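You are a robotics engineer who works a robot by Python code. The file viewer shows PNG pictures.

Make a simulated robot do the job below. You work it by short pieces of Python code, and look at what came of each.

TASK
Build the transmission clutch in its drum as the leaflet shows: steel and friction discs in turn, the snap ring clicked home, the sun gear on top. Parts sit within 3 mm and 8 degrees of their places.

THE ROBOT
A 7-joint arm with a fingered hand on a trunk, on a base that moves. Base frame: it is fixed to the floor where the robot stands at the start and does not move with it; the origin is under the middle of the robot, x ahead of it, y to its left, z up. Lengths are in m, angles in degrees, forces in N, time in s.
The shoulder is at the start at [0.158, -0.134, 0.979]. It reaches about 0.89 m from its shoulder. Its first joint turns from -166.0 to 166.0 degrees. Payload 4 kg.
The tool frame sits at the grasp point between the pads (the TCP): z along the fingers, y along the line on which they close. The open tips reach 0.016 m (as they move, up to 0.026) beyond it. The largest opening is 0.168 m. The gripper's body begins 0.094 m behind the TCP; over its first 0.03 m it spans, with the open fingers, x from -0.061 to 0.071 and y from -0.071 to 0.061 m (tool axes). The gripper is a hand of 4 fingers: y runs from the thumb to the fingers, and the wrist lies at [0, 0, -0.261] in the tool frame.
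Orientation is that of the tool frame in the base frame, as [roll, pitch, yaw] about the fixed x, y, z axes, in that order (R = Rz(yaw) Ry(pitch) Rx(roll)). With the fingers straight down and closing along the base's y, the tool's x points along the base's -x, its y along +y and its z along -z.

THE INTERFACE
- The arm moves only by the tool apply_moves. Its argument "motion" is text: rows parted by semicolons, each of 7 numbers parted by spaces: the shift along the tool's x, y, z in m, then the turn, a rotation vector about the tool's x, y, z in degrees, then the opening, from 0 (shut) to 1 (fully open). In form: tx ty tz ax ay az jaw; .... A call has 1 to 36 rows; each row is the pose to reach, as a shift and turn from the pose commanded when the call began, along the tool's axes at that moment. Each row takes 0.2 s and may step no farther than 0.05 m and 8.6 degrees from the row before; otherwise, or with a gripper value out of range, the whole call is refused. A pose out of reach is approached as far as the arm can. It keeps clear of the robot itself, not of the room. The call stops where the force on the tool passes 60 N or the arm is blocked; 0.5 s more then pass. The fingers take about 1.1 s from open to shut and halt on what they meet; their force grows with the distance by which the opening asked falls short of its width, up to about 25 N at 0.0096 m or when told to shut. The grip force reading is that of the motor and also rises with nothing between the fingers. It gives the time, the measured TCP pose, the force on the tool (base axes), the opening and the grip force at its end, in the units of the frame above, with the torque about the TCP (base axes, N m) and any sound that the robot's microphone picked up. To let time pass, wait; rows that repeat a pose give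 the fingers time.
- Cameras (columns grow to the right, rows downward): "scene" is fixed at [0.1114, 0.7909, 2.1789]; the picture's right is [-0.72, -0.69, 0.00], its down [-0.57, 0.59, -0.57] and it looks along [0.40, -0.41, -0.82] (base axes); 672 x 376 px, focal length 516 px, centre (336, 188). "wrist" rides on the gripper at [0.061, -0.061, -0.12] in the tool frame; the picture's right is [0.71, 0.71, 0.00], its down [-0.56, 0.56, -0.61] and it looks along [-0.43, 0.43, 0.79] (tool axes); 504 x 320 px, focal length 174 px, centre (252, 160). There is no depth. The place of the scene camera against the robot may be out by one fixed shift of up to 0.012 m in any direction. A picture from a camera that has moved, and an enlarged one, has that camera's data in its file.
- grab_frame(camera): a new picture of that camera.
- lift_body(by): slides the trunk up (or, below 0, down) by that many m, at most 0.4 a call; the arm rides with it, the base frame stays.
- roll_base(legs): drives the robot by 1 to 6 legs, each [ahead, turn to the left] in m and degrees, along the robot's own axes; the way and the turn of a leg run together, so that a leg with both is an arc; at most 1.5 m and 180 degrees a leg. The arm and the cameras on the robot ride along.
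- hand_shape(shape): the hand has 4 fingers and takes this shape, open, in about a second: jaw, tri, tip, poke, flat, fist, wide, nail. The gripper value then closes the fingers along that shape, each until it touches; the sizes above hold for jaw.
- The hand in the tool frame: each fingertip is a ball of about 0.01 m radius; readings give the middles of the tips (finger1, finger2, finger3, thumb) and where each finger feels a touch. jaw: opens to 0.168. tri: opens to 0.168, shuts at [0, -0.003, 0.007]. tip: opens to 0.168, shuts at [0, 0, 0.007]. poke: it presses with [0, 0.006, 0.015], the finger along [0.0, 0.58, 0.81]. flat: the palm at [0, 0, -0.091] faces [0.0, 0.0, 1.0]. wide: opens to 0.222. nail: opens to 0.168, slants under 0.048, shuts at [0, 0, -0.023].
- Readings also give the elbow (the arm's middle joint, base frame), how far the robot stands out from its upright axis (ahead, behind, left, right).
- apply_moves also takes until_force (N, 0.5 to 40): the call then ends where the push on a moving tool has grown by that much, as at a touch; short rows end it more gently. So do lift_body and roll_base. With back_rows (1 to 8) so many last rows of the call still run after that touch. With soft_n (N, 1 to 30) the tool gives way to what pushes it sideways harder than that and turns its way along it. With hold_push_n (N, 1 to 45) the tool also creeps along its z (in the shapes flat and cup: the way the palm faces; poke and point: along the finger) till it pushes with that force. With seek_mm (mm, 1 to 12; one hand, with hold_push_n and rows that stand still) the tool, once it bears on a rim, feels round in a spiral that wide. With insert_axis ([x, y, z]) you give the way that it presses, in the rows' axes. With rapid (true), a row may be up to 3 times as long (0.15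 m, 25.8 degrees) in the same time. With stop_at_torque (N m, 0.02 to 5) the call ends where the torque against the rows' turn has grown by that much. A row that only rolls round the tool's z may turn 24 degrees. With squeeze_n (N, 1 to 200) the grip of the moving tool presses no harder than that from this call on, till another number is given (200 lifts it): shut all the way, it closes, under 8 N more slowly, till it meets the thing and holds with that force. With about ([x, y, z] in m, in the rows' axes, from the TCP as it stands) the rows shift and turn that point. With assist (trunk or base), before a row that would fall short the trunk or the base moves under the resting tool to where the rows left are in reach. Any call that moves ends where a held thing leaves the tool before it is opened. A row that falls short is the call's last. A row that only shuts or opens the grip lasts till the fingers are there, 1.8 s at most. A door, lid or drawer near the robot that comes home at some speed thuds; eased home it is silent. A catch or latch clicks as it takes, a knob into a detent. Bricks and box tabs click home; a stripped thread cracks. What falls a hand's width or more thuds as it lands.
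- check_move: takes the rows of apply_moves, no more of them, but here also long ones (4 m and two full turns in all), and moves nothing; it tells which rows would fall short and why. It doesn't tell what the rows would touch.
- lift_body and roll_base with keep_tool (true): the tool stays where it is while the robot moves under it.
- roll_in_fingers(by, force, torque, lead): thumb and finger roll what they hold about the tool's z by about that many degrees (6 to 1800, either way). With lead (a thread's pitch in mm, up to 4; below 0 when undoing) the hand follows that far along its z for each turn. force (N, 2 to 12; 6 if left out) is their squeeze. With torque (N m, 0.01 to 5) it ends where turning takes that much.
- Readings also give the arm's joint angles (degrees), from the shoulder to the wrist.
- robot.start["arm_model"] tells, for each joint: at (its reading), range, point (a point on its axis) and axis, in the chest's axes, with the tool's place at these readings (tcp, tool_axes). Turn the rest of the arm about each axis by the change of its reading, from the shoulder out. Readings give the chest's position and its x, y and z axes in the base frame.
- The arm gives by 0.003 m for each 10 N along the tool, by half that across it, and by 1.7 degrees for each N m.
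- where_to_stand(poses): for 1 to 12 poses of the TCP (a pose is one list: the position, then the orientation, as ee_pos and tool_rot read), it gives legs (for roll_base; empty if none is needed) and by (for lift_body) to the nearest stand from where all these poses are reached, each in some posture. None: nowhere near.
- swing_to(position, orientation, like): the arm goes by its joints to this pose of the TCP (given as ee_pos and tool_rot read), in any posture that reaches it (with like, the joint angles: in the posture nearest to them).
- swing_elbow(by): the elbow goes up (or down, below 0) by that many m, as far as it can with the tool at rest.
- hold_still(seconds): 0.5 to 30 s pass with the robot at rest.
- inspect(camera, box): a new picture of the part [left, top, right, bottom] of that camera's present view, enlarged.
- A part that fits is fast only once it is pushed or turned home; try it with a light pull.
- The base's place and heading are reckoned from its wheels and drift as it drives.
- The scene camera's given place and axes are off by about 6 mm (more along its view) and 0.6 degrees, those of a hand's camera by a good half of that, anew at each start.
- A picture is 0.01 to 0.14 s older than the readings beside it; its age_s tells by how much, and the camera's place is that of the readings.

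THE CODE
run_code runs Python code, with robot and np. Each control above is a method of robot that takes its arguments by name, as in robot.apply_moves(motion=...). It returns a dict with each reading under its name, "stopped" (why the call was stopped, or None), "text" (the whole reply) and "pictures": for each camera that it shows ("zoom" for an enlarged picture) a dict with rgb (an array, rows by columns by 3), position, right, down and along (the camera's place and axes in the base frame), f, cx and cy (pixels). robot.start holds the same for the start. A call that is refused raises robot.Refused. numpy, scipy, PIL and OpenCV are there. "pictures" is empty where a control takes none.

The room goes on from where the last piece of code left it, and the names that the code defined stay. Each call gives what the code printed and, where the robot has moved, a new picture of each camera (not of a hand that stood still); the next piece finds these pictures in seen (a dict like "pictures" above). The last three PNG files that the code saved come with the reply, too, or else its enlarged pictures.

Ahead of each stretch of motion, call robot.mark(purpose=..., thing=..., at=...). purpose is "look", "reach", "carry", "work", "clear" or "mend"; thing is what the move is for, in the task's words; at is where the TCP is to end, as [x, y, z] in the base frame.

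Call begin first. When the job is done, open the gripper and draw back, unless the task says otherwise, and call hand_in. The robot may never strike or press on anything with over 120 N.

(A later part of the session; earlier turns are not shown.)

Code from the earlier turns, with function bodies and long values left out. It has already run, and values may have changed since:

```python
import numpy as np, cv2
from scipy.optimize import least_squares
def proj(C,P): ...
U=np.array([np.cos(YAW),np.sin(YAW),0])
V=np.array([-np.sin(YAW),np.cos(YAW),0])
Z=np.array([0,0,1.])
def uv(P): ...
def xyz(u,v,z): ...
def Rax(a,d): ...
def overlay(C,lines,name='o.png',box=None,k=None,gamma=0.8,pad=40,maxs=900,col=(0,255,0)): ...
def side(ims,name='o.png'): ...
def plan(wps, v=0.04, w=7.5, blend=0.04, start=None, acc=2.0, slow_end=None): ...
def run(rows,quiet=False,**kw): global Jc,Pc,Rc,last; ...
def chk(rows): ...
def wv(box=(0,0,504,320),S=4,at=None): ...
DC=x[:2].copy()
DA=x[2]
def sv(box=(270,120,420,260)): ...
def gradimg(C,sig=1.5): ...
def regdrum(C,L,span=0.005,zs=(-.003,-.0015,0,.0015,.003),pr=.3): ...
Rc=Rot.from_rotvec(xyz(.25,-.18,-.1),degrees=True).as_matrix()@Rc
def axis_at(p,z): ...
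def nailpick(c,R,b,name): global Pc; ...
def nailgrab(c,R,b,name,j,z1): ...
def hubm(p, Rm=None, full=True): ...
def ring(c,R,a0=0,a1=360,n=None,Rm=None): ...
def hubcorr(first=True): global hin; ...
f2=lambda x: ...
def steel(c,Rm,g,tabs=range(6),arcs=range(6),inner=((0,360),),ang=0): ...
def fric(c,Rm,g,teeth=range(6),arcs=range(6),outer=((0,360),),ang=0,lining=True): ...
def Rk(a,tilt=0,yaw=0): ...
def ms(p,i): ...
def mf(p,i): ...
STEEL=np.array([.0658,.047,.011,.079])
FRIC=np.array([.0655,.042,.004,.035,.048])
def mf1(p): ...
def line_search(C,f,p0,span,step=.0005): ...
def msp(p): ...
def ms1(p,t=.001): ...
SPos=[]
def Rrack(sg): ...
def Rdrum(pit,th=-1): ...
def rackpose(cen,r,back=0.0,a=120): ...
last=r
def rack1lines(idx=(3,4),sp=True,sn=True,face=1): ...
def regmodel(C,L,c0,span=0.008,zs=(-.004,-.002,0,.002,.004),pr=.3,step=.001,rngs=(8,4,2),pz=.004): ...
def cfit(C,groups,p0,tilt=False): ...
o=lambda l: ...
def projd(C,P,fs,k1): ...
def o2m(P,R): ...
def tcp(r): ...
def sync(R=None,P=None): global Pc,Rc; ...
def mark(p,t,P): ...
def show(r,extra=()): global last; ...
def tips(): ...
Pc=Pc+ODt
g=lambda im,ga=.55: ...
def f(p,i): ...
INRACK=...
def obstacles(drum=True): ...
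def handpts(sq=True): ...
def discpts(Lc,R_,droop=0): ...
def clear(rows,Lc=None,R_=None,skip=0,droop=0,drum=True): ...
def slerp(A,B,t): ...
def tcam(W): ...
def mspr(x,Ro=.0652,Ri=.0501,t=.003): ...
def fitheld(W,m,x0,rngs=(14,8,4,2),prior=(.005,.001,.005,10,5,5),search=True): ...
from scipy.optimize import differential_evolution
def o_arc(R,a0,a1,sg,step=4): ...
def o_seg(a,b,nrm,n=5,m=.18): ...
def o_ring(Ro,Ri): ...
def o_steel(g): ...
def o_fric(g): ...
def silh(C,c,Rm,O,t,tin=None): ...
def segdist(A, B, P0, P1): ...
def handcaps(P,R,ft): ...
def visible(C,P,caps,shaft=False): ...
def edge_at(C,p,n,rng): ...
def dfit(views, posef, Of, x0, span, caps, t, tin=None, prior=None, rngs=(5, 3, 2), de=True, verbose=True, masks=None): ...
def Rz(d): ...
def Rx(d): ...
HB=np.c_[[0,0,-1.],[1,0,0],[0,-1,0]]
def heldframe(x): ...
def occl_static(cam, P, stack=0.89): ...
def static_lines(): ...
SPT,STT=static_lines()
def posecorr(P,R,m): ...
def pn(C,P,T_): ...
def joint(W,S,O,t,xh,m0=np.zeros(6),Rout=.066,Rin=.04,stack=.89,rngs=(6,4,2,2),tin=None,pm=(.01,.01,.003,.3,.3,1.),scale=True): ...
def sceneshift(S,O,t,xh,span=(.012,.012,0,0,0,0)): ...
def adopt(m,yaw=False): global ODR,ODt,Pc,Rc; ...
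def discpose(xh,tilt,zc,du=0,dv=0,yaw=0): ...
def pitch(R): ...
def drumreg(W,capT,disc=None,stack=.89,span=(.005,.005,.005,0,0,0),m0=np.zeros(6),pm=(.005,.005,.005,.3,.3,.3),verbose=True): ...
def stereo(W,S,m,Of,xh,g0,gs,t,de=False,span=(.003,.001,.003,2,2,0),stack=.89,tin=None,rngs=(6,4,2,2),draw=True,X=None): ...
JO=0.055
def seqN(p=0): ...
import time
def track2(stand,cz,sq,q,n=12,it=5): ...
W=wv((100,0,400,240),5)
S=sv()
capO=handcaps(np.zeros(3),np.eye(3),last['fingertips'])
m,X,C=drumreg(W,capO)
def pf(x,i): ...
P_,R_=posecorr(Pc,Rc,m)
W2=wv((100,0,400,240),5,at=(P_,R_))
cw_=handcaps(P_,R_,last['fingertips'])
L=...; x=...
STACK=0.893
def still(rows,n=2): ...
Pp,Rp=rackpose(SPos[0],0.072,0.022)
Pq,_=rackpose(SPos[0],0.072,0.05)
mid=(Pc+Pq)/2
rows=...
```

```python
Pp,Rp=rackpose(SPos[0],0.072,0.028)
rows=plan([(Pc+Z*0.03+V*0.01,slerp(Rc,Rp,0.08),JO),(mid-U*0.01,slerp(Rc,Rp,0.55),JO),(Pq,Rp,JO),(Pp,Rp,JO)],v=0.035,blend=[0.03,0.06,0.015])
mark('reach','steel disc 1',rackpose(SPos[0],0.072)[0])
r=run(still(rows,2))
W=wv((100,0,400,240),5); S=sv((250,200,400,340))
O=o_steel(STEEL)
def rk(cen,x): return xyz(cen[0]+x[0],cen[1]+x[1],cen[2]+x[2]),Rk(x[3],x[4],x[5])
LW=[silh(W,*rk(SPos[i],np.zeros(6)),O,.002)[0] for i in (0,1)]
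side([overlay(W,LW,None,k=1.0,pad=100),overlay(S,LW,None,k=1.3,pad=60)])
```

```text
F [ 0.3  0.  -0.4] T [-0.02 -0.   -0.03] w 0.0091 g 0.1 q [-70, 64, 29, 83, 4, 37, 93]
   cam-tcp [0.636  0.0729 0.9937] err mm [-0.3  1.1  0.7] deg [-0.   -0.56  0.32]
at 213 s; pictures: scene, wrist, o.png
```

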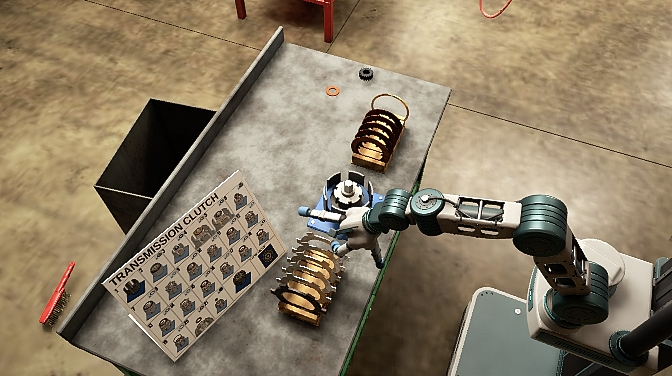

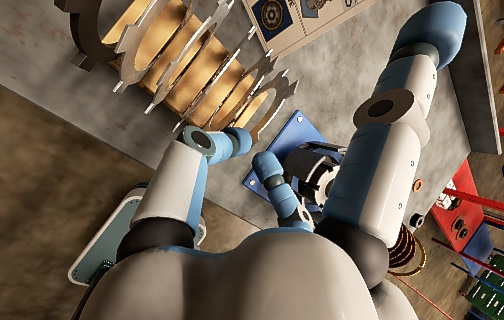

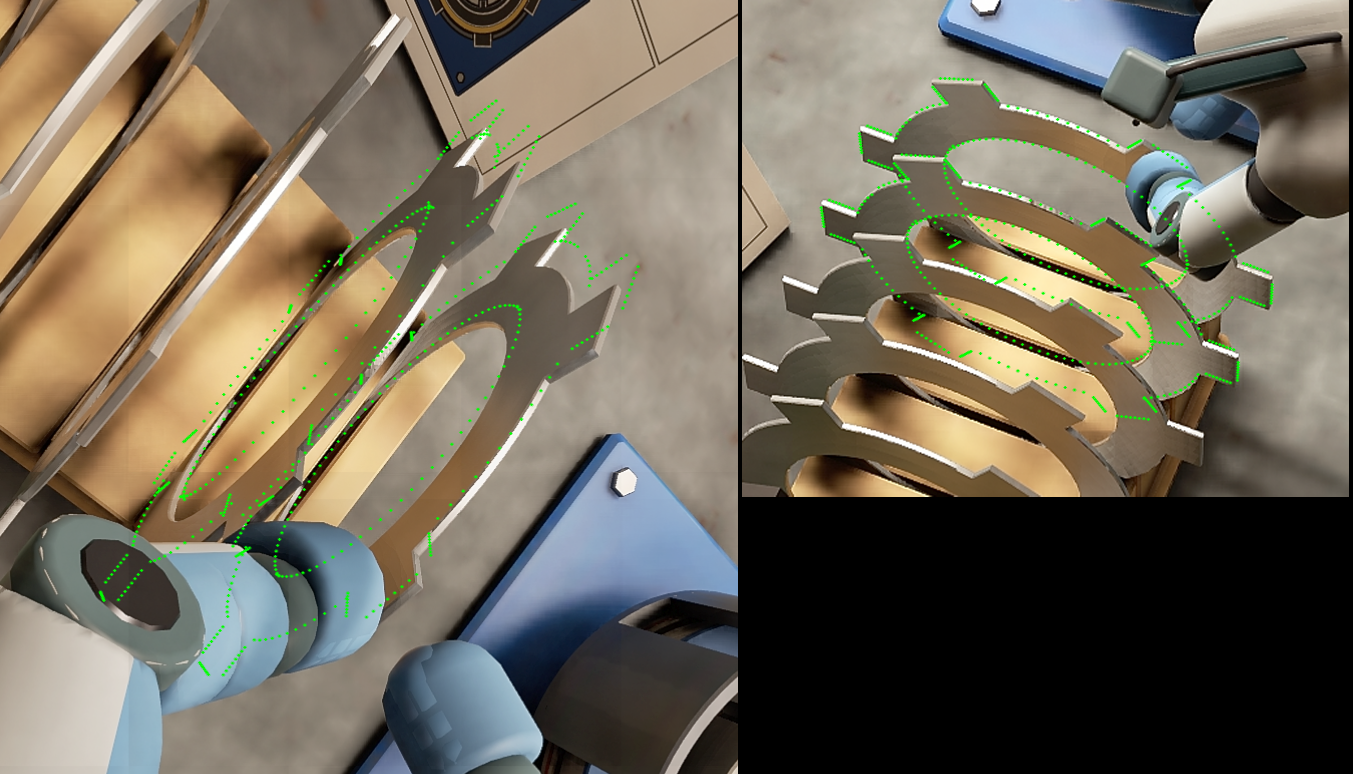

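```python
PLATE=[.0658,.047,.011,.079]
def kind(n): return 'P' if n=='S5' else ('N' if n=='SN' else n[0])
def outl(n):
    k=kind(n)
    return {'S':(o_steel(STEEL),.002),'P':(o_steel(PLATE),.0065),'F':(o_fric(FRIC),.0035),'N':(o_ring(.0665,.0596),.003)}[k]
def solid(n,a,b):
    r=np.hypot(a,b);k=kind(n);an=(np.arctan2(b,a)+np.pi/6)%(np.pi/3)-np.pi/6;l=np.abs(r*np.sin(an));e=.001
    if k in 'SP': return ((r>STEEL[1]-e)&(r<STEEL[0]+e))|((r>.06)&(r<.08+e)&(l<.011+e))
    if k=='F': return ((r>FRIC[1]-e)&(r<FRIC[0]+e))|((r>.034)&(r<.05)&(l<.004+e))
    return (r>.0596-e)&(r<.0665+e)
def rackvis(cam,P,own):
    m=P[:,2]>.86
    for n,(c_,_) in INRACK.items():
        if n==own: continue
        c=xyz(*c_[:3]);Rm=Rk(0);d=cam-P;k_=((c-P)@Rm[:,2])/(d@Rm[:,2]);h=(P+k_[:,None]*d-c)@Rm
        m&=~((k_>0)&(k_<1)&solid(n,h[:,0],h[:,1]))
    return m
def edgefit(C,prf,x0,span,prior,rngs=(5,3,2),pop=25,it=50,cap=.04):
    g3=np.stack(gradimg(C,2.0),-1);H,W_=C['rgb'].shape[:2];span=np.array(span,float);fr=span>0;x=np.array(x0,float)
    def cost(y_):
        xx=x.copy();xx[fr]+=y_;p,n=prf(xx);g=g3[np.clip(p[:,1].astype(int),0,H-1),np.clip(p[:,0].astype(int),0,W_-1)];return -np.minimum(cap,np.linalg.norm((g*n[:,None,:]).sum(2),axis=1)).mean()
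    if fr.any():
        s=differential_evolution(cost,list(zip(-span[fr],span[fr])),popsize=pop,maxiter=it,seed=0,polish=False,tol=1e-4,init='sobol');x[fr]+=s.x
    for rg in rngs:
        p,n=prf(x);e,w=edge_at(C,p,n,rg)
        s=least_squares(lambda y_:np.r_[((prf(y_)[0]-e)*n).sum(1)*w*.4,(y_-x0)/np.array(prior)],x,loss='cauchy',f_scale=.6,x_scale='jac');x=s.x
    f=np.abs(s.fun[:len(w)])[w>.2]/.4
    return x,'n=%d med=%.2f inl=%.2f'%(len(f),np.median(f),(f<1.2).mean())
def rackreg(W,name,span=.01,draw=True):
    C=tcam(W);caps=handcaps(np.zeros(3),np.eye(3),last['fingertips']);H,W_=C['rgb'].shape[:2]
    def pts(m,names):
        P,R=posecorr(Pc,Rc,m);cam=P+R@C['position'];X=[];T=[];Cw={'position':cam}
        for n in names:
            O,t=outl(n);c=xyz(*INRACK[n][0][:3]);Rm=Rk(0)
            Q=c+O[:,:2]@Rm[:,:2].T;N=O[:,2:4]@Rm[:,:2].T;d=cam-Q
            s=np.sign(d@Rm[:,2])*np.clip(-(N*d).sum(1)/np.linalg.norm(d,axis=1)*50,-1,1);Q=Q+np.outer(s*t/2,Rm[:,2])
            a=(Q-P)@R;p=proj(C,a);k=rackvis(cam,Q,n)&visible(C,a,caps)&(p[:,0]>15)&(p[:,1]>15)&(p[:,0]<W_-15)&(p[:,1]<H-15)
            X.append(Q[k]);T.append(np.cross(Rm[:,2],N)[k])
        return np.vstack(X),np.vstack(T)
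    v0=INRACK[name][0][1];near=[n for n in INRACK if abs(INRACK[n][0][1]-v0)<.04]
    def mk(X,T):
        def prf(m): P,R=posecorr(Pc,Rc,m);return pn(C,(X-P)@R,T@R)
        return prf
    X,T=pts(np.zeros(6),near);m,t1=edgefit(C,mk(X,T),np.zeros(6),[span,span*.7,span*.7,0,0,0],[.01,.01,.01,.4,.4,.4])
    X,T=pts(m,[name]);m1,t2=edgefit(C,mk(X,T),m,[.002,.002,.002,0,0,0],[.002,.002,.002,1,1,1])
    print('  rackreg',t1,(m[:3]*1000).round(1),m[3:].round(2),'| own',t2,(m1[:3]*1000).round(1),m1[3:].round(2))
    if draw:
        P,R=posecorr(Pc,Rc,m1);overlay(C,[(X-P)@R],'o.png',k=1.3,pad=70)
    return m,m1
m,m1=rackreg(W,'S0')
```

```text
rackreg n=271 med=0.70 inl=0.73 [3.8 2.2 4.5] [-0.27 -0.72  0.01] | own n=131 med=0.96 inl=0.56 [ 4.9  7.6 13.8] [-0.9   1.74 -1.22]
at 213 s; pictures: o.png
```

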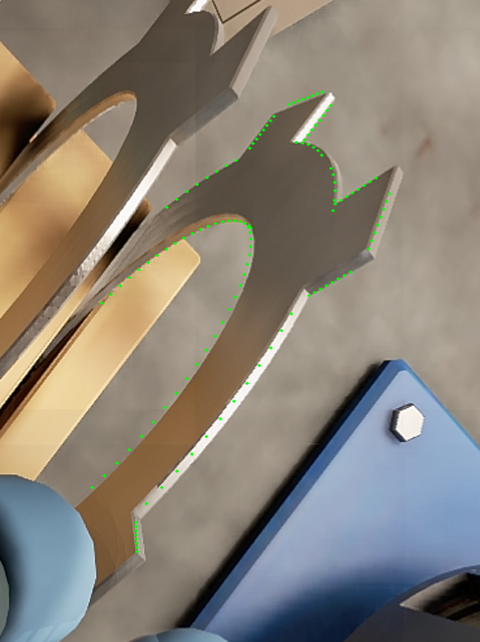

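```python
def edges2(cam,c,Rm,O,t,tin=None):
    Q=c+O[:,:2]@Rm[:,:2].T;N=O[:,2:4]@Rm[:,:2].T;d=cam-Q;sg=np.sign(d@Rm[:,2]);fc=(N*d).sum(1)/np.linalg.norm(d,axis=1)
    tt=np.full(len(O),t) if tin is None else np.where(np.hypot(O[:,0],O[:,1])<.046,tin,t)
    k=fc>.15;T=np.cross(Rm[:,2],N)
    return np.vstack([Q+np.outer(sg*tt/2,Rm[:,2]),(Q-np.outer(sg*tt/2,Rm[:,2]))[k]]),np.vstack([T,T[k]])
TH={'S':.002,'P':.0065,'F':.0035,'N':.003}
def rackreg(W,name,span=.008,draw=True,drum=True,dvmax=.11,m0=np.zeros(6)):
    C=tcam(W);caps=handcaps(np.zeros(3),np.eye(3),last['fingertips']);H,W_=C['rgb'].shape[:2]
    def inimg(a): p=proj(C,a);return (p[:,0]>15)&(p[:,1]>15)&(p[:,0]<W_-15)&(p[:,1]<H-15)&((a-C['position'])@C['along']>.03)
    def pts(m,names,drum):
        P,R=posecorr(Pc,Rc,m);cam=P+R@C['position'];X=[];T=[]
        for n in names:
            Q,T_=edges2(cam,xyz(*INRACK[n][0][:3]),Rk(0),outl(n)[0],TH[kind(n)])
            a=(Q-P)@R;k=rackvis(cam,Q,n)&visible(C,a,caps)&inimg(a);X.append(Q[k]);T.append(T_[k])
        if drum:
            a=(SPT-P)@R;k=visible(C,a,caps)&~occl_static(cam,SPT,STACK)&inimg(a)&rackvis(cam,SPT+Z*1e-9,None)|(visible(C,a,caps)&inimg(a)&(SPT[:,2]<.86)&~occl_static(cam,SPT,STACK))
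            X.append(SPT[k]);T.append(STT[k])
        return np.vstack(X),np.vstack(T)
    v0=INRACK[name][0][1];near=[n for n in INRACK if abs(INRACK[n][0][1]-v0)<dvmax]
    def mk(X,T):
        def prf(m): P,R=posecorr(Pc,Rc,m);return pn(C,(X-P)@R,T@R)
        return prf
    X,T=pts(m0,near,drum);m,t1=edgefit(C,mk(X,T),m0,[span,span*.7,span*.7,0,0,0],[.004,.004,.004,.3,.3,.3])
    X1,T1=pts(m,[name],False);m1,t2=edgefit(C,mk(X1,T1),m,[0,0,0,0,0,0],[.0005,.0005,.0003,.05,.05,.05],rngs=(4,3,2))
    print('  rackreg',t1,(m[:3]*1000).round(1),m[3:].round(2),'| own',t2,(m1[:3]*1000).round(1),m1[3:].round(2))
    if draw:
        P,R=posecorr(Pc,Rc,m);overlay(C,[(X-P)@R],'o.png',k=1.0,pad=30)
    return m,m1
for th in (.002,.0025,.003):
    TH['S']=th; m,m1=rackreg(W,'S0')
```

```text
rackreg n=1067 med=1.11 inl=0.52 [4.1 3.9 4. ] [-0.27 -0.51 -0.07] | own n=195 med=0.54 inl=0.84 [4.2 5.  4. ] [-1.37 -0.5  -0.46]
  rackreg n=979 med=0.86 inl=0.66 [5.  1.7 4. ] [ 0.15 -0.2  -0.21] | own n=142 med=0.67 inl=0.63 [4.9 2.1 4. ] [-0.14 -0.2  -0.2 ]
  rackreg n=970 med=1.10 inl=0.54 [4.5 1.4 4. ] [ 0.28 -0.41 -0.09] | own n=140 med=1.15 inl=0.53 [4.5 1.5 4. ] [ 0.27 -0.41 -0.09]
at 213 s; pictures: o.png
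```

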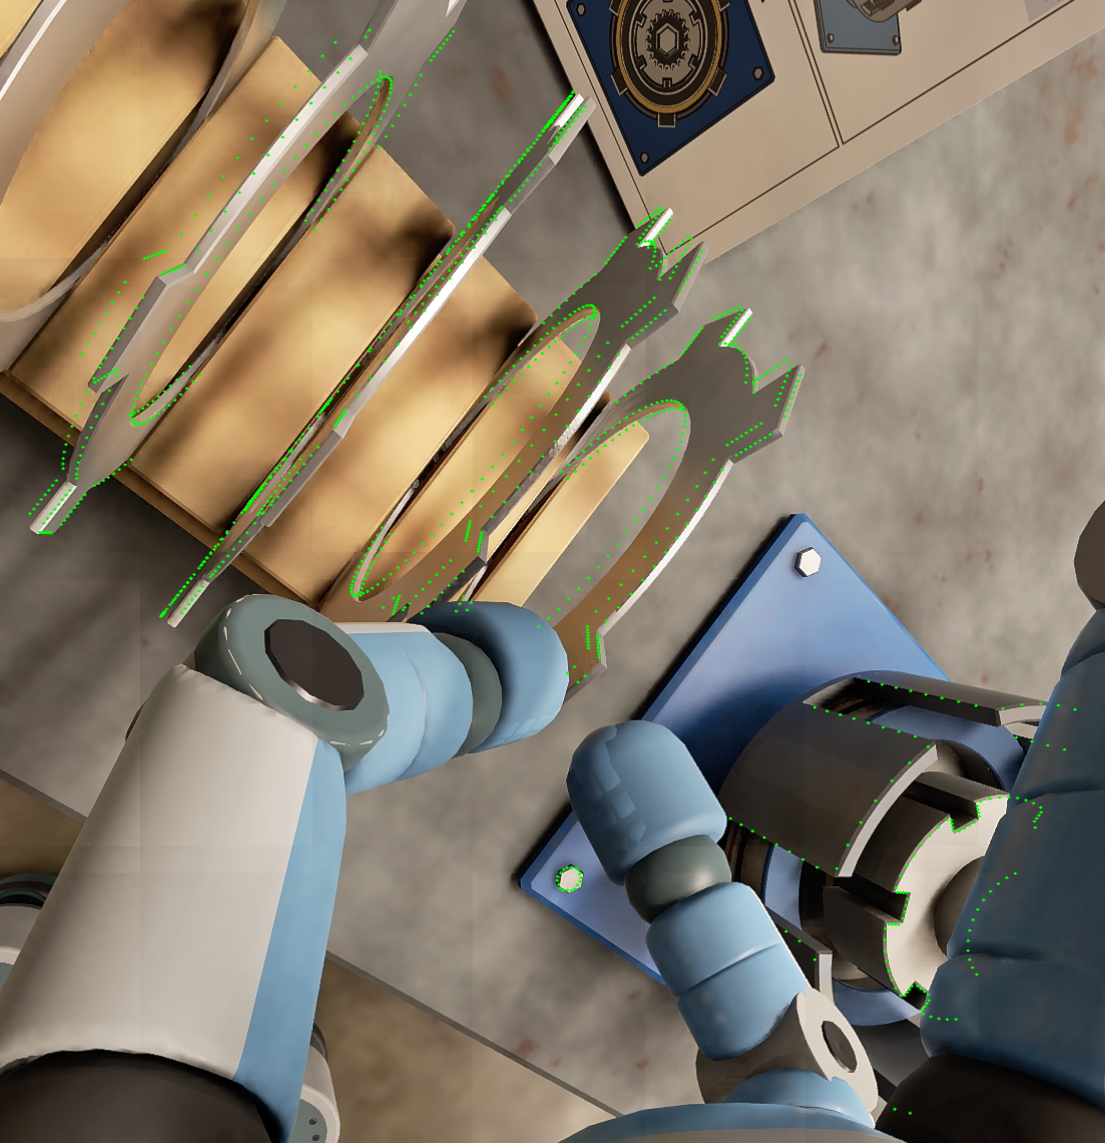

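```python
mD,X,C=drumreg(W,handcaps(np.zeros(3),np.eye(3),last['fingertips']),stack=STACK,m0=m,span=(.002,.002,.002,0,0,0))
P_,R_=posecorr(Pc,Rc,mD); W2=wv((100,0,400,240),5,at=(P_,R_)); cw_=handcaps(P_,R_,last['fingertips'])
def multifit(views,build,x0,span,prior,rngs=(5,3,2),cap=.04):
    # build(x,i,mask=None)->(X,T) ; masks fixed at start of each stage
    x=np.array(x0,float);span=np.array(span,float);fr=span>0
    G=[np.stack(gradimg(C,2.0 if C['f']<2000 else 1.2),-1) for C in views]
    def prf(x,i,st): X,T=build(x,i,st)[:2];return pn(views[i],X,T)
    st=[build(x,i,None)[2] for i in range(len(views))]
    def cost(y_):
        xx=x.copy();xx[fr]+=y_;tot=0
        for i,C in enumerate(views):
            p,n=prf(xx,i,st[i]);H,W_=C['rgb'].shape[:2];g=G[i][np.clip(p[:,1].astype(int),0,H-1),np.clip(p[:,0].astype(int),0,W_-1)];tot-=np.minimum(cap,np.linalg.norm((g*n[:,None,:]).sum(2),axis=1)).mean()
        return tot
    if fr.any():
        s=differential_evolution(cost,list(zip(-span[fr],span[fr])),popsize=16,maxiter=45,seed=0,polish=False,tol=1e-4,init='sobol',recombination=.9);x[fr]+=s.x
    for rg in rngs:
        st=[build(x,i,None)[2] for i in range(len(views))];E=[]
        for i,C in enumerate(views): p,n=prf(x,i,st[i]);E.append((*edge_at(C,p,n,rg),n))
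        s=least_squares(lambda y_:np.concatenate([((prf(y_,i,st[i])[0]-e)*n).sum(1)*w*.4 for i,(e,w,n) in enumerate(E)]+[(y_-x0)/np.array(prior)]),x,loss='cauchy',f_scale=.5,x_scale='jac');x=s.x
    k0=0;txt=''
    for e in E:
        f=np.abs(s.fun[k0:k0+len(e[1])])[e[1]>.2]/.4;k0+=len(e[1]);txt+=' n=%d/%d med=%.2f inl=%.2f;'%(len(f),len(e[1]),np.median(f),(f<1.2).mean())
    return x,txt,[build(x,i,st[i])[0] for i in range(len(views))]
def discbuild(cam,c,Rm,O,t,st,visf,tin=None):
    Q=c+O[:,:2]@Rm[:,:2].T;N=O[:,2:4]@Rm[:,:2].T;T=np.cross(Rm[:,2],N)
    tt=np.full(len(O),t) if tin is None else np.where(np.hypot(O[:,0],O[:,1])<.046,tin,t)
    if st is None:
        d=cam-Q;sg=np.sign(d@Rm[:,2]);fc=(N*d).sum(1)/np.linalg.norm(d,axis=1)
        idx=np.r_[np.arange(len(O)),np.where(fc>.15)[0]];s=np.r_[sg,-sg[fc>.15]]
        k=visf(Q[idx]+np.outer(s*tt[idx]/2,Rm[:,2]));st=(idx[k],s[k])
    idx,s=st
    return Q[idx]+np.outer(s*tt[idx]/2,Rm[:,2]),T[idx],st
def inimg(C,a): p=proj(C,a);H,W_=C['rgb'].shape[:2];return (p[:,0]>15)&(p[:,1]>15)&(p[:,0]<W_-15)&(p[:,1]<H-15)&((a-C['position'])@C['along']>.03)
res_={}
for n in ('S0','S1','S3'):
    vs=[W2,S]
    def build(x,i,st): return discbuild(vs[i]['position'],*rk(INRACK[n][0],x),o_steel(x[7:11]),x[6],st,lambda a:rackvis(vs[i]['position'],a,n)&visible(vs[i],a,cw_)&inimg(vs[i],a))
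    x,txt,L=multifit(vs,build,np.r_[np.zeros(6),.0025,STEEL],np.r_[.003,.005,.004,np.zeros(8)],np.r_[.004,.004,.004,1,1,1,.0005,[.0005]*4])
    print(n,txt,(x[:3]*1000).round(1),x[3:6].round(2),(x[6:]*1000).round(2));res_[n]=(x,L)
side([overlay(W2,[res_[n][1][0] for n in res_],None,k=1.1,pad=30),overlay(S,[res_[n][1][1] for n in res_],None,k=1.5,pad=30)])
```

```text
drumreg n=112 med=0.74 inl=0.79 [5.8 2.6 4.6] [ 0.2  -0.49 -0.81]
S0  n=157/193 med=0.91 inl=0.60; n=202/203 med=0.57 inl=0.86; [ 0.7 -0.7 -3.6] [0.15 1.52 0.13] [ 1.51 66.1  47.6  11.3  79.01]
S1  n=194/221 med=1.03 inl=0.58; n=273/273 med=0.41 inl=0.85; [ 0.6 -0.3 -2.8] [0.44 1.19 0.18] [ 1.47 66.28 47.33 11.08 78.62]
S3  n=263/303 med=0.84 inl=0.65; n=294/294 med=0.41 inl=0.82; [ 0.3  0.2 -1.8] [-0.88  1.14 -0.38] [ 1.9  66.02 47.42 11.13 78.86]
at 213 s; pictures: o.png
```

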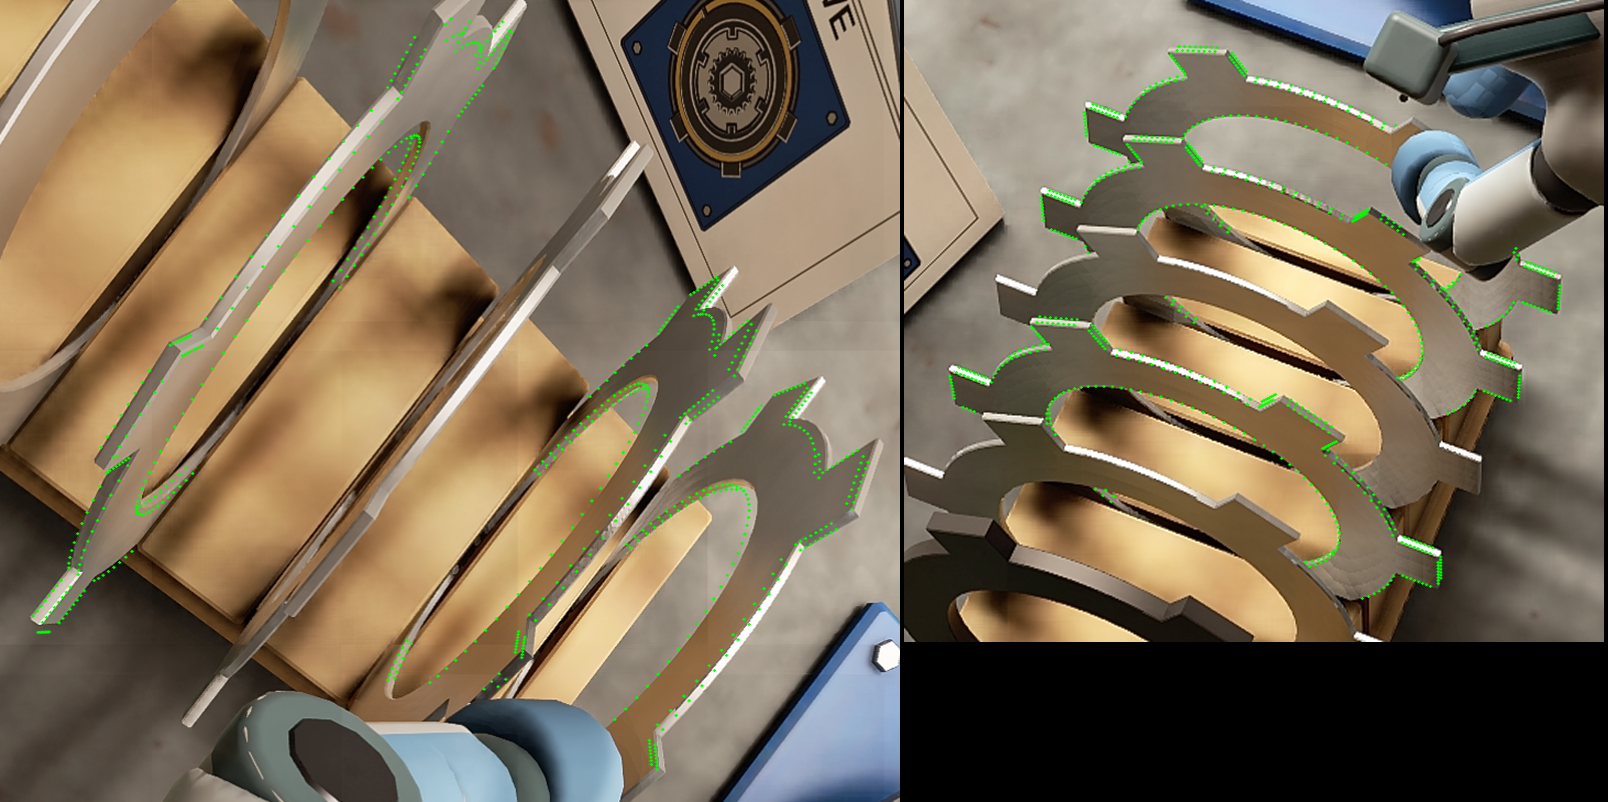

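```python
def rackfit(W,name,r_,span=(.008,.007,.007),dvmax=.11,x0=None,draw=True,free=False):
    caps=handcaps(Pc,Rc,last['fingertips']);v0=INRACK[name][0][1];near=[n for n in INRACK if abs(INRACK[n][0][1]-v0)<dvmax]
    x0=np.r_[np.zeros(6),0.] if x0 is None else x0
    def mk(names,ref):
        def build(x,i,st):
            X=[];T=[];S_=[]
            for k,n in enumerate(names):
                c,Rm=rk(INRACK[n][0],x);sh=xyz(*ref[:3])
                a,b,s=discbuild(W['position'],c,Rm,outl(n)[0],TH[kind(n)]+x[6],None if st is None else st[k],lambda a:rackvis(W['position']-xyz(*x[:3]),a-xyz(*x[:3]),n)&visible(W,a,caps)&inimg(W,a))
                X.append(a);T.append(b);S_.append(s)
            return np.vstack(X),np.vstack(T),S_
        return build
    x,txt,L=multifit([W],mk(near,x0),x0,np.r_[span,0,0,0,0],np.r_[.004,.004,.004,.5,1,.5,.0003 if free else 1e-6])
    x1,txt1,L1=multifit([W],mk([name],x),x,np.zeros(7),np.r_[.0003,.0005,.0002,.5,.5,.2,1e-6],rngs=(4,3,2))
    out=[]
    for x_ in (x,x1):
        c,Rm=rk(INRACK[name][0],x_);out.append(c+Rm@(r_*np.array([np.cos(np.radians(120)),np.sin(np.radians(120)),0])))
    print('  rack',txt,(x[:3]*1000).round(1),x[3:6].round(2),round(x[6]*1000,2),'| own',txt1,(x1[:3]*1000).round(1),x1[3:6].round(2))
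    print('  pinch point in tool mm',[((o-Pc)@Rc*1000).round(1) for o in out])
    if draw: overlay(W,L,'o.png',k=1.0,pad=30)
    return x,x1,out
TH['S']=.0025
x,x1,pp_=rackfit(W,'S0',.072,free=True)
```

```text
rack  n=854/1033 med=0.85 inl=0.64; [-5.4 -1.8 -4.1] [-0.06 -0.13  0.25] -0.11 | own  n=166/199 med=0.69 inl=0.68; [-5.3 -1.4 -4.1] [ 0.06  1.12 -0.33]
  pinch point in tool mm [array([-6.7,  1.7, 35.8]), array([-6.8,  2.4, 35.9])]
at 213 s; pictures: o.png
```

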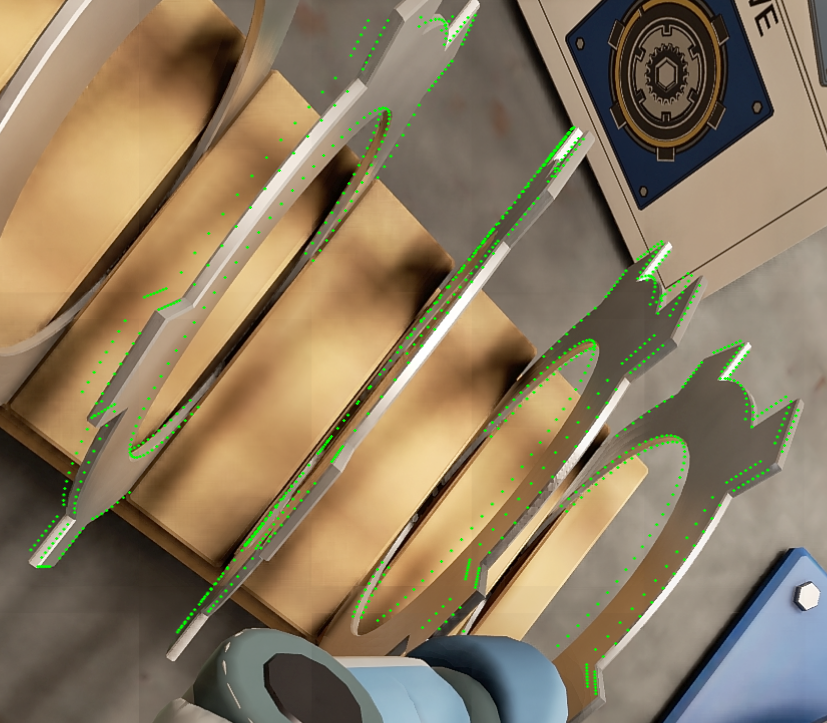

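```python
def rackfit(W,name,r_,span=(.008,.007,.007,0,0,0),dvmax=.11,x0=None,draw=True,free=False):
    caps=handcaps(Pc,Rc,last['fingertips']);v0=INRACK[name][0][1];near=[n for n in INRACK if abs(INRACK[n][0][1]-v0)<dvmax]
    x0=np.r_[np.zeros(6),0.] if x0 is None else x0
    def mk(names,ref):
        def build(x,i,st):
            X=[];T=[];S_=[]
            for k,n in enumerate(names):
                c,Rm=rk(INRACK[n][0],x)
                a,b,s=discbuild(W['position'],c,Rm,OUT[kind(n)],TH[kind(n)]+x[6],None if st is None else st[k],lambda a:rackvis(W['position']-xyz(*x[:3]),a-xyz(*x[:3]),n)&visible(W,a,caps)&inimg(W,a))
                X.append(a);T.append(b);S_.append(s)
            return np.vstack(X),np.vstack(T),S_
        return build
    x,txt,L=multifit([W],mk(near,x0),x0,np.r_[span,0],np.r_[.004,.004,.004,.5,1,.5,.0003 if free else 1e-6],cap=.02)
    x1,txt1,L1=multifit([W],mk([name],x),x,np.zeros(7),np.r_[.0003,.0005,.0002,.5,.5,.2,1e-6],rngs=(4,3,2))
    out=[]
    for x_ in (x,x1):
        c,Rm=rk(INRACK[name][0],x_);out.append(c+Rm@(r_*np.array([np.cos(np.radians(120)),np.sin(np.radians(120)),0])))
    print('  rack',txt,(x[:3]*1000).round(1),x[3:6].round(2),round(x[6]*1000,2),'| own',txt1,(x1[:3]*1000).round(1),x1[3:6].round(2))
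    print('  pinch point in tool mm',[((o-Pc)@Rc*1000).round(1) for o in out])
    if draw: overlay(W,L,'o.png',k=1.0,pad=30)
    return x,x1,out
OUT={k:outl(n)[0] for k,n in (('S','S0'),('P','S5'),('F','F0'),('N','SN'))}
t0=time.time()
x,x1,pp_=rackfit(W,'S0',.072,span=(.002,.003,.004,0,2.5,1.5),x0=np.r_[-.005,-.004,-.004,0,0,0,0],free=True);print(time.time()-t0)
```

```text
rack  n=1029/1035 med=0.56 inl=0.79; [-5.4 -2.2 -4. ] [-0.51  1.3   0.42] -0.49 | own  n=196/199 med=0.48 inl=0.82; [-5.3 -2.2 -4. ] [-0.4   1.32  0.49]
  pinch point in tool mm [array([-6. ,  3.9, 35.7]), array([-6. ,  3.9, 35.8])]
24.32240581512451
at 213 s; pictures: o.png
```

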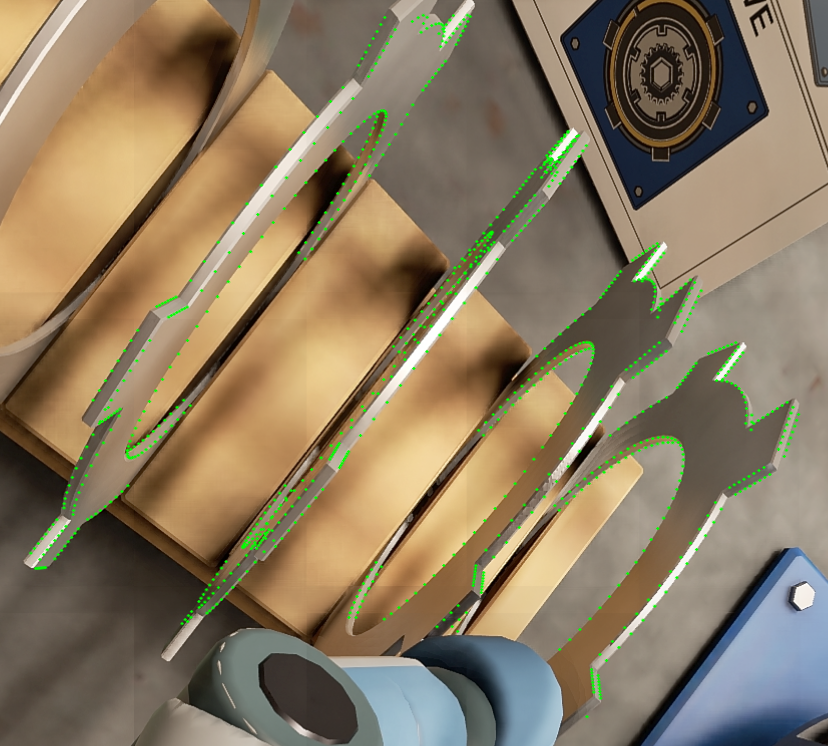

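```python
TH['S']=.002
XR2=x.copy()   # offset of rack 2 as seen in the commanded frame
def grasp_rows(pt,jo=JO):
    Pg=pt-Rc[:,2]*0.007; d=(Pg-Pc)@Rc
    Pa=Pc+Rc@np.array([d[0],d[1],d[2]*0.35])
    return plan([(Pa,Rc,jo),(Pg,Rc,jo)],v=0.012,blend=0.004,acc=1,slow_end=2),Pg
rowsG,Pg=grasp_rows(pp_[1])
def carry_rows(Pg,Rg,Ph,Rh,side_,zt_=1.04,lift=0.05,v=0.03):
    p1=Pg+Z*lift
    p2=Pg+Z*(lift+0.055)+V*side_*0.025
    p3=xyz(uv(Ph)[0]-0.0,(uv(Pg)[1]*.35+uv(Ph)[1]*.65),max(zt_+0.015,p2[2]-0.01))
    p4=xyz(*uv(Ph)[:2],zt_-0.01)
    return plan([(p1,Rg,0),(p2,slerp(Rg,Rh,0.1),0),(p3,slerp(Rg,Rh,0.8),0),(p4,Rh,0),(Ph,Rh,0)],v=v,w=6.5,blend=[0.012,0.03,0.03,0.015],start=(Pg,Rg,0),acc=3,slow_end=3)
xg=np.array([0,0,.072,15,0,0.])
Ph,Rh=discpose(xg,14,0.985); print(uv(Ph),pitch(Rh))
save=INRACK.pop('S0')
rowsC=carry_rows(Pg,Rc,Ph,Rh,-1)
clear(rowsC,0.072,0.079,skip=4,droop=22); chk(rowsG+rowsC)
for P,R,j in rowsC: print(uv(P).round(3),round(pitch(R)),round(R[2,1],2))
```

```text
[ 0.6144 -0.1176  1.0023] -0.9999999999999967
clear hand 30@21 disc 12@21 rows 22
check: every row is in reach
[0.645 0.068 0.973] 60 0.0
[0.645 0.068 0.99 ] 60 0.0
[0.645 0.067 1.015] 60 -0.01
[0.645 0.056 1.042] 57 -0.07
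[0.645 0.043 1.064] 54 -0.16
[0.642 0.034 1.069] 51 -0.24
[0.64  0.025 1.068] 47 -0.33
[0.637 0.017 1.067] 43 -0.42
[0.634 0.009 1.066] 39 -0.5
[0.632 0.001 1.066] 35 -0.58
[ 0.629 -0.008  1.065] 31 -0.66
[ 0.626 -0.016  1.064] 27 -0.73
[ 0.624 -0.024  1.063] 23 -0.79
[ 0.621 -0.033  1.062] 19 -0.85
[ 0.618 -0.041  1.061] 15 -0.9
[ 0.616 -0.05   1.06 ] 11 -0.94
[ 0.615 -0.064  1.054] 8 -0.97
[ 0.614 -0.084  1.046] 4 -0.99
[ 0.614 -0.103  1.037] 1 -1.0
[ 0.614 -0.116  1.024] -1 -1.0
[ 0.614 -0.118  1.01 ] -1 -1.0
[ 0.614 -0.118  1.002] -1 -1.0
at 213 s; pictures: scene, wrist
```

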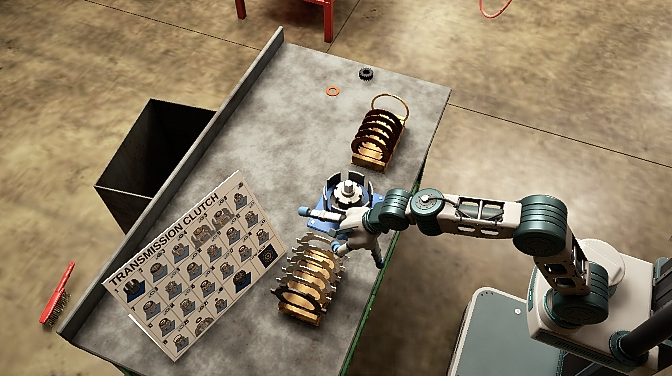

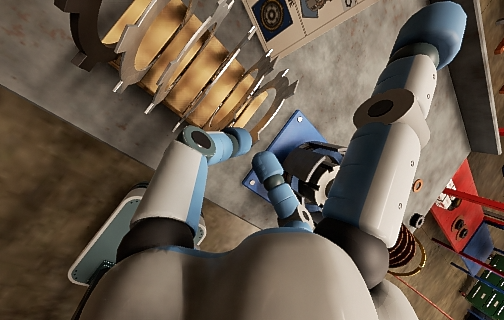

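```python
mark('reach','steel disc 1',Pg)
r=run(rowsG+[(Pg,Rc,JO),(Pg,Rc,0)]); tips()
W=wv((100,0,400,240),5); S=sv((250,200,400,340))
side([cv2.resize(W['rgb'][200:1000,400:1200],None,fx=1,fy=1),S['rgb'][100:600,250:750]])
```

```text
F [0.2 0.1 0.1] T [-0.01  0.01  0.03] w 0.0002 g 24.6 q [-69, 64, 32, 84, 3, 34, 93] | touch: [None, [0.0003, 0.0018, 0.0057], None, [0.0004, -0.0015, 0.0066]]
   cam-tcp [0.645  0.0695 0.9663] err mm [-0.5  1.5  1.3] deg [ 0.06 -0.57  0.28]
   tips [-0.0004, 0.0079, 0.0053] [-0.0001, -0.0066, 0.0052]
at 215 s; pictures: scene, wrist, o.png
```

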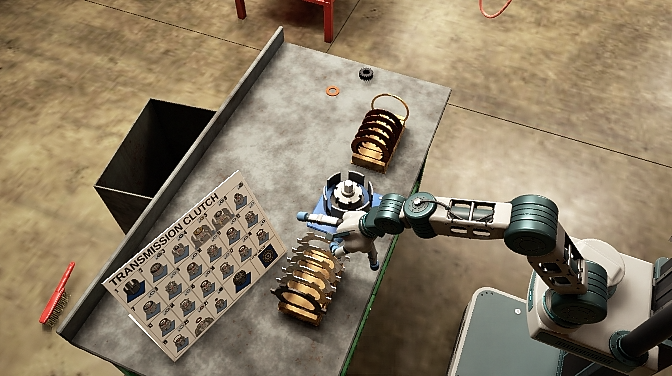

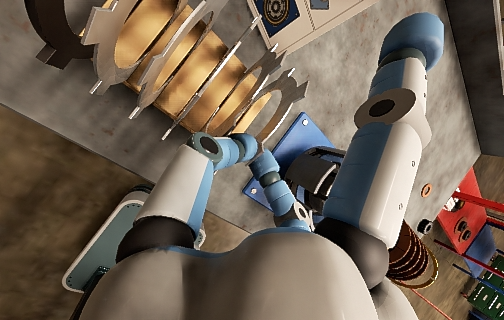

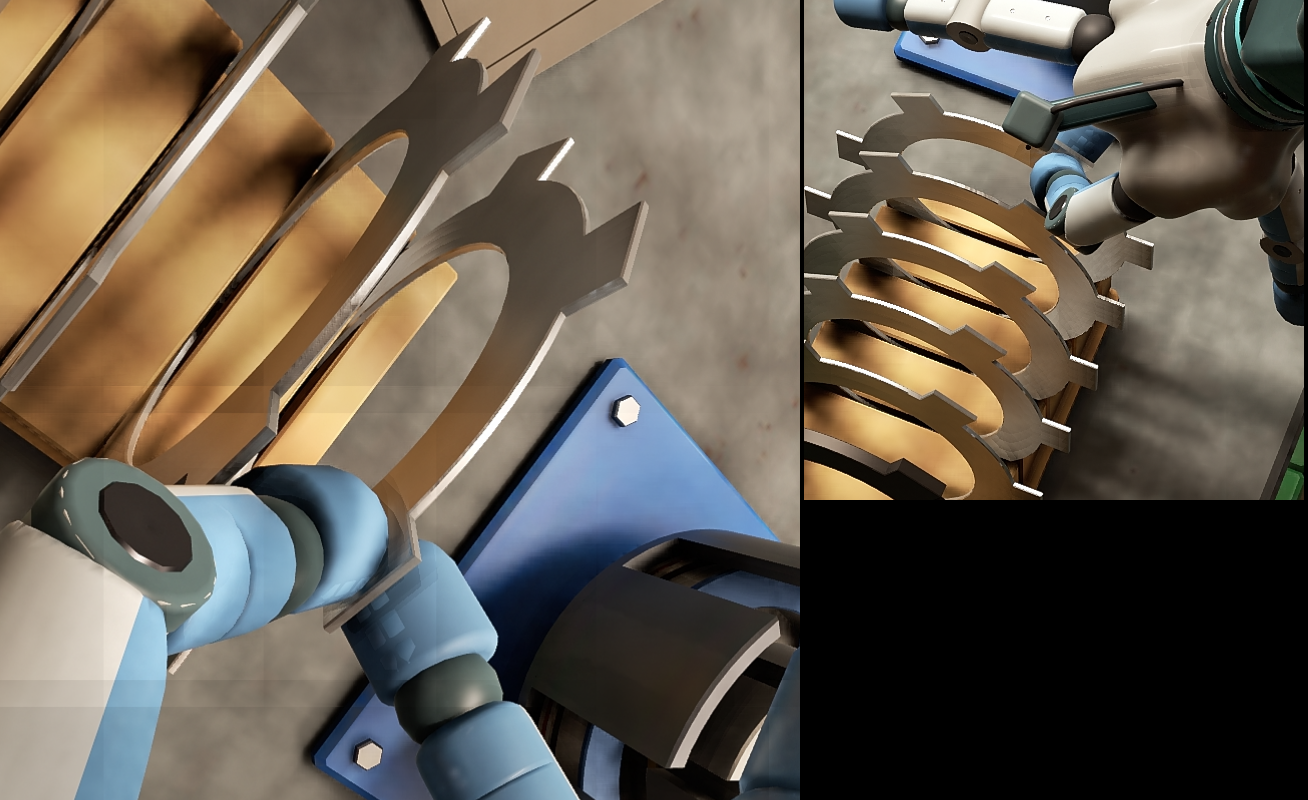

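```python
def infit(W,k,x0,span,prior=(.004,.002,.004,10,5,5),occ=None,draw=True,rngs=(5,3,2),cap=.03):
    C=tcam(W);caps=handcaps(np.zeros(3),np.eye(3),last['fingertips']);O=OUT[k]
    def vis(a):
        m=visible(C,a,caps)&inimg(C,a)
        return m&occ(a) if occ else m
    def build(x,i,st): return discbuild(C['position'],*heldframe(x),O,TH[k],st,vis,tin=TIN.get(k))
    x,txt,L=multifit([C],build,np.array(x0,float),span,prior,rngs=rngs,cap=cap)
    print('  infit',txt,(x[:3]*1000).round(1),x[3:].round(2))
    if draw: overlay(C,L,'o.png',k=1.0,pad=40)
    return x,L[0]
TIN={}
print(HB)
xa,L=infit(W,'S',[0,0,.072,0,0,0],[.002,.002,.002,0,0,0],occ=lambda a:rackvis(W['position']-xyz(*XR2[:3]),Pc+a@Rc.T-xyz(*XR2[:3]),None))
```

```text
[[ 0.  1.  0.]
 [ 0.  0. -1.]
 [-1.  0.  0.]]
  infit  n=189/194 med=0.62 inl=0.74; [-0.8  2.2 72.6] [-1.67 -0.18  0.62]
at 215 s; pictures: o.png
```

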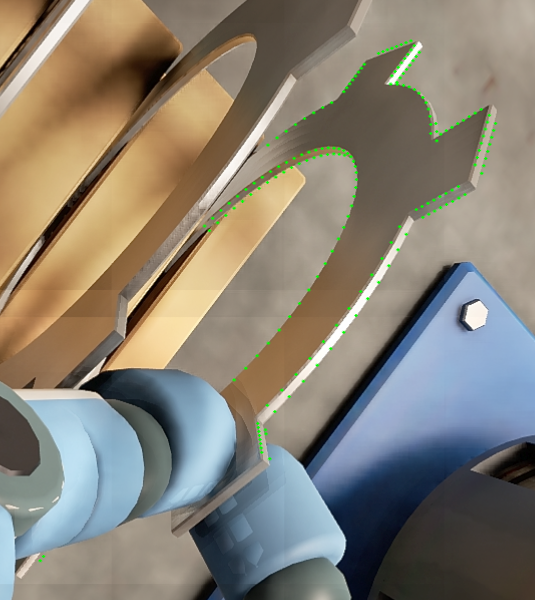

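```python
mark('carry','steel disc 1',discpose(xg,11,0.908)[0])
r=run(still(rowsC,3)); tips()
W=wv((100,0,400,240),5); S=sv()
side([cv2.resize(W['rgb'],None,fx=.6,fy=.6,interpolation=cv2.INTER_AREA),S['rgb'][100:800,150:850]])
```

```text
F [ 0.  -0.2 -1.5] T [-0.    0.1   0.01] w 0.0003 g 25.1 q [-77, 116, 53, 110, -73, -48, 114] | touch: [None, [0.0004, 0.0013, 0.0075], None, [0.0004, -0.0021, 0.0045]]
   cam-tcp [ 0.6142 -0.117   1.0034] err mm [-0.2  0.5  1.1] deg [-0.13 -0.86  0.3 ]
   tips [0.0007, 0.0068, 0.0056] [0.0003, -0.0073, 0.0064]
at 221 s; pictures: scene, wrist, o.png
```

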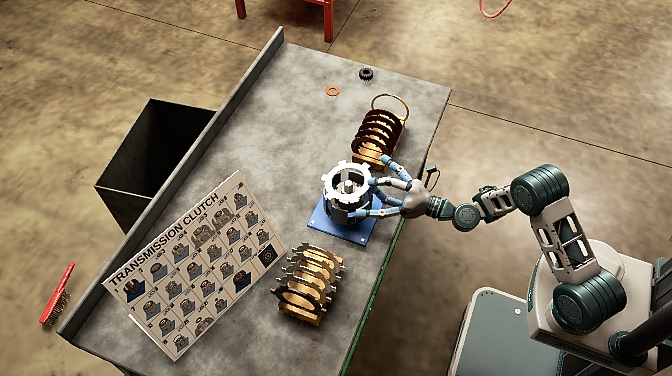

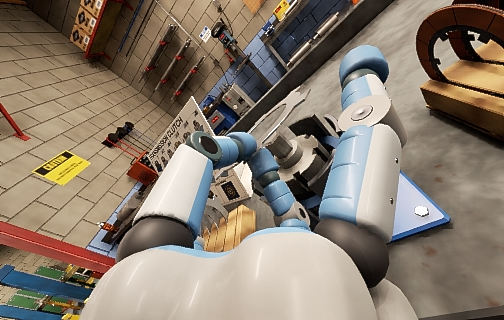

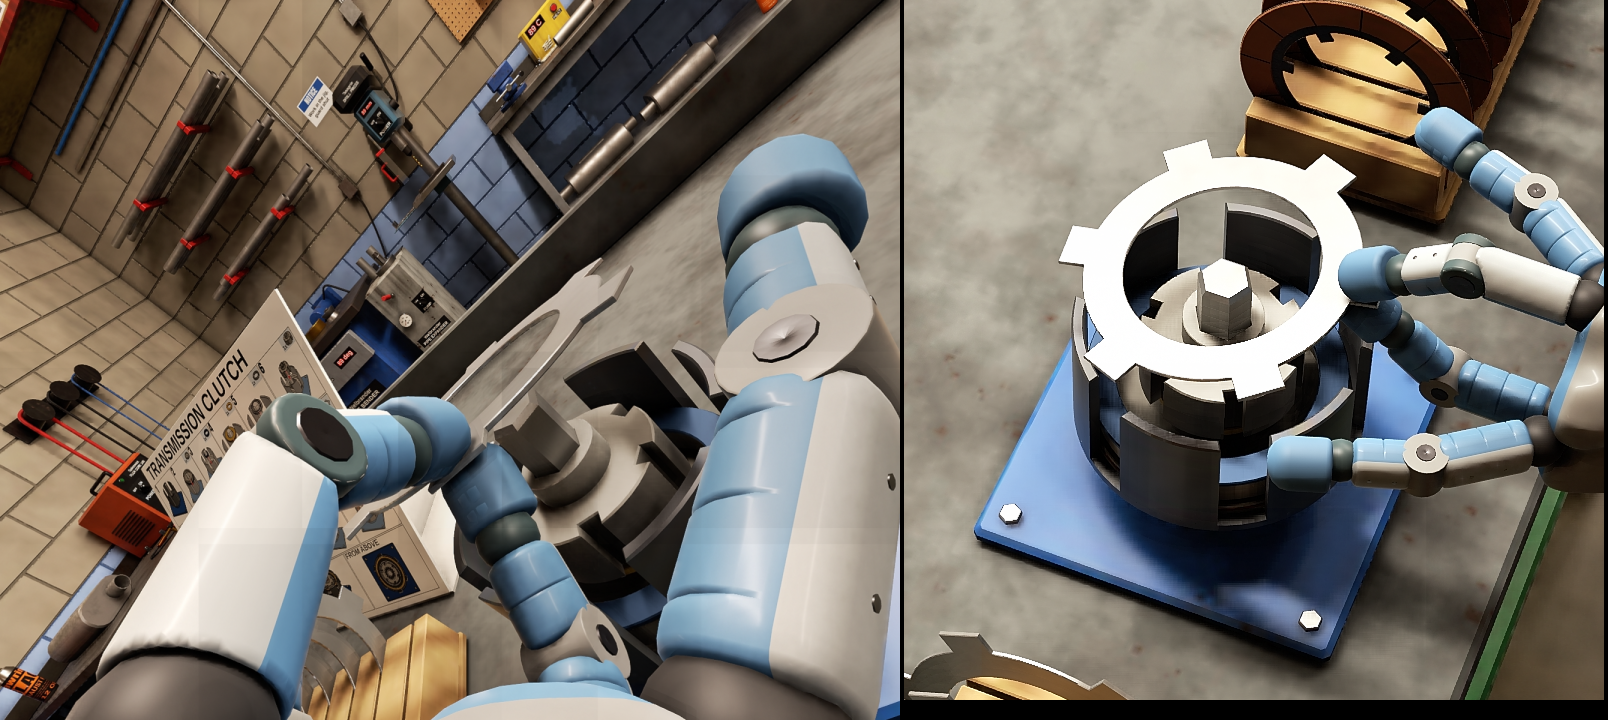

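```python
ROUT={'S':(.047,.079),'P':(.047,.079),'F':(.035,.0655),'N':(.0596,.0665)}
def dstate(cw,Rw):
    e1=uv(Rw[:,0]);e2=uv(Rw[:,1]);yaw=np.degrees(np.arctan2(e2[0],-e2[1]))-DA
    return np.r_[(uv(cw)[:2]-DC)*1000,cw[2],np.degrees(np.arcsin(e1[2])),np.degrees(np.arcsin(e2[2])),yaw]
def dtxt(s): return 'centre (%.1f,%.1f) z %.4f tilt %.1f roll %.1f yaw %.2f'%tuple(s)
def measure(W,S,k,x0,span=(.004,0,.003,6,2,4),mspan=(.005,.005,.005,0,0,0),draw=True,m0=np.zeros(6),sfree=.0004):
    ft=last['fingertips'];capW=handcaps(np.zeros(3),np.eye(3),ft);x0=np.array(x0,float);x0[1]=(ft[1][1]+ft[3][1])/2
    m,X,C=drumreg(W,capW,(*heldframe(x0),*ROUT[k]),STACK,span=mspan,m0=m0)
    P,R=posecorr(Pc,Rc,m);camw=P+R@C['position'];capS=handcaps(P,R,ft);O=OUT[k]
    vw=lambda a:visible(C,a,capW)&inimg(C,a)&~occl_static(camw,P+a@R.T,STACK)
    vs_=lambda a:visible(S,a,capS)&inimg(S,a)&~occl_static(S['position'],a,STACK)
    def bS(x,i,st):
        c,Rm=heldframe(x);return discbuild(S['position'],P+R@c+xyz(x[6],x[7],0),R@Rm,O,TH[k],st,vs_,tin=TIN.get(k))
    def build(x,i,st): return discbuild(C['position'],*heldframe(x),O,TH[k],st,vw,tin=TIN.get(k)) if i==0 else bS(x,i,st)
    pr=np.r_[.004,.0004,.004,10,5,5,sfree,sfree]
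    x=np.r_[x0,0,0]
    if np.any(span):
        x,txt,L=multifit([S],bS,x,np.r_[span,0,0],np.r_[pr[:6],1e-6,1e-6],cap=.06);print('  scene only',txt,(x[:3]*1000).round(1),x[3:6].round(2))
    x[1]=x0[1]
    x,txt,L=multifit([C,S],build,x,np.zeros(8),pr,rngs=(10,7,4,3,2))
    c,Rm=heldframe(x);s=dstate(P+R@c,R@Rm)
    print('  both',txt,(x[:3]*1000).round(1),x[3:6].round(2),'scene shift',(x[6:]*1000).round(1));print('  ',dtxt(s))
    if draw:
        b0=proj(C,c);H,W_=C['rgb'].shape[:2]
        side([overlay(C,[L[0],X],None,box=[int(max(0,b0[0]-330)),int(max(0,b0[1]-250)),int(min(W_,b0[0]+370)),int(min(H,b0[1]+400))],k=1.1,gamma=.7),overlay(S,[L[1]],None,k=1.7,pad=30,gamma=.9)])
    return m,x,s
t0=time.time()
m,xh,s=measure(W,S,'S',[0,0,.072,14,0,0]);print(time.time()-t0)
```

```text
drumreg n=117 med=0.55 inl=0.81 [ 1.1  0.2 -0.1] [ 0.19 -0.11  0.01]
  scene only  n=396/396 med=0.73 inl=0.68; [-6.3 -0.3 69.1] [11.49 -1.31  4.82]
  both  n=269/270 med=0.60 inl=0.80; n=385/385 med=0.90 inl=0.67; [-5.3 -0.1 70.3] [12.48 -1.04  4.76] scene shift [-0.3 -0.3]
   centre (0.1,5.5) z 0.9885 tilt 11.4 roll -0.1 yaw 4.89
14.847687244415283
at 221 s; pictures: o.png
```

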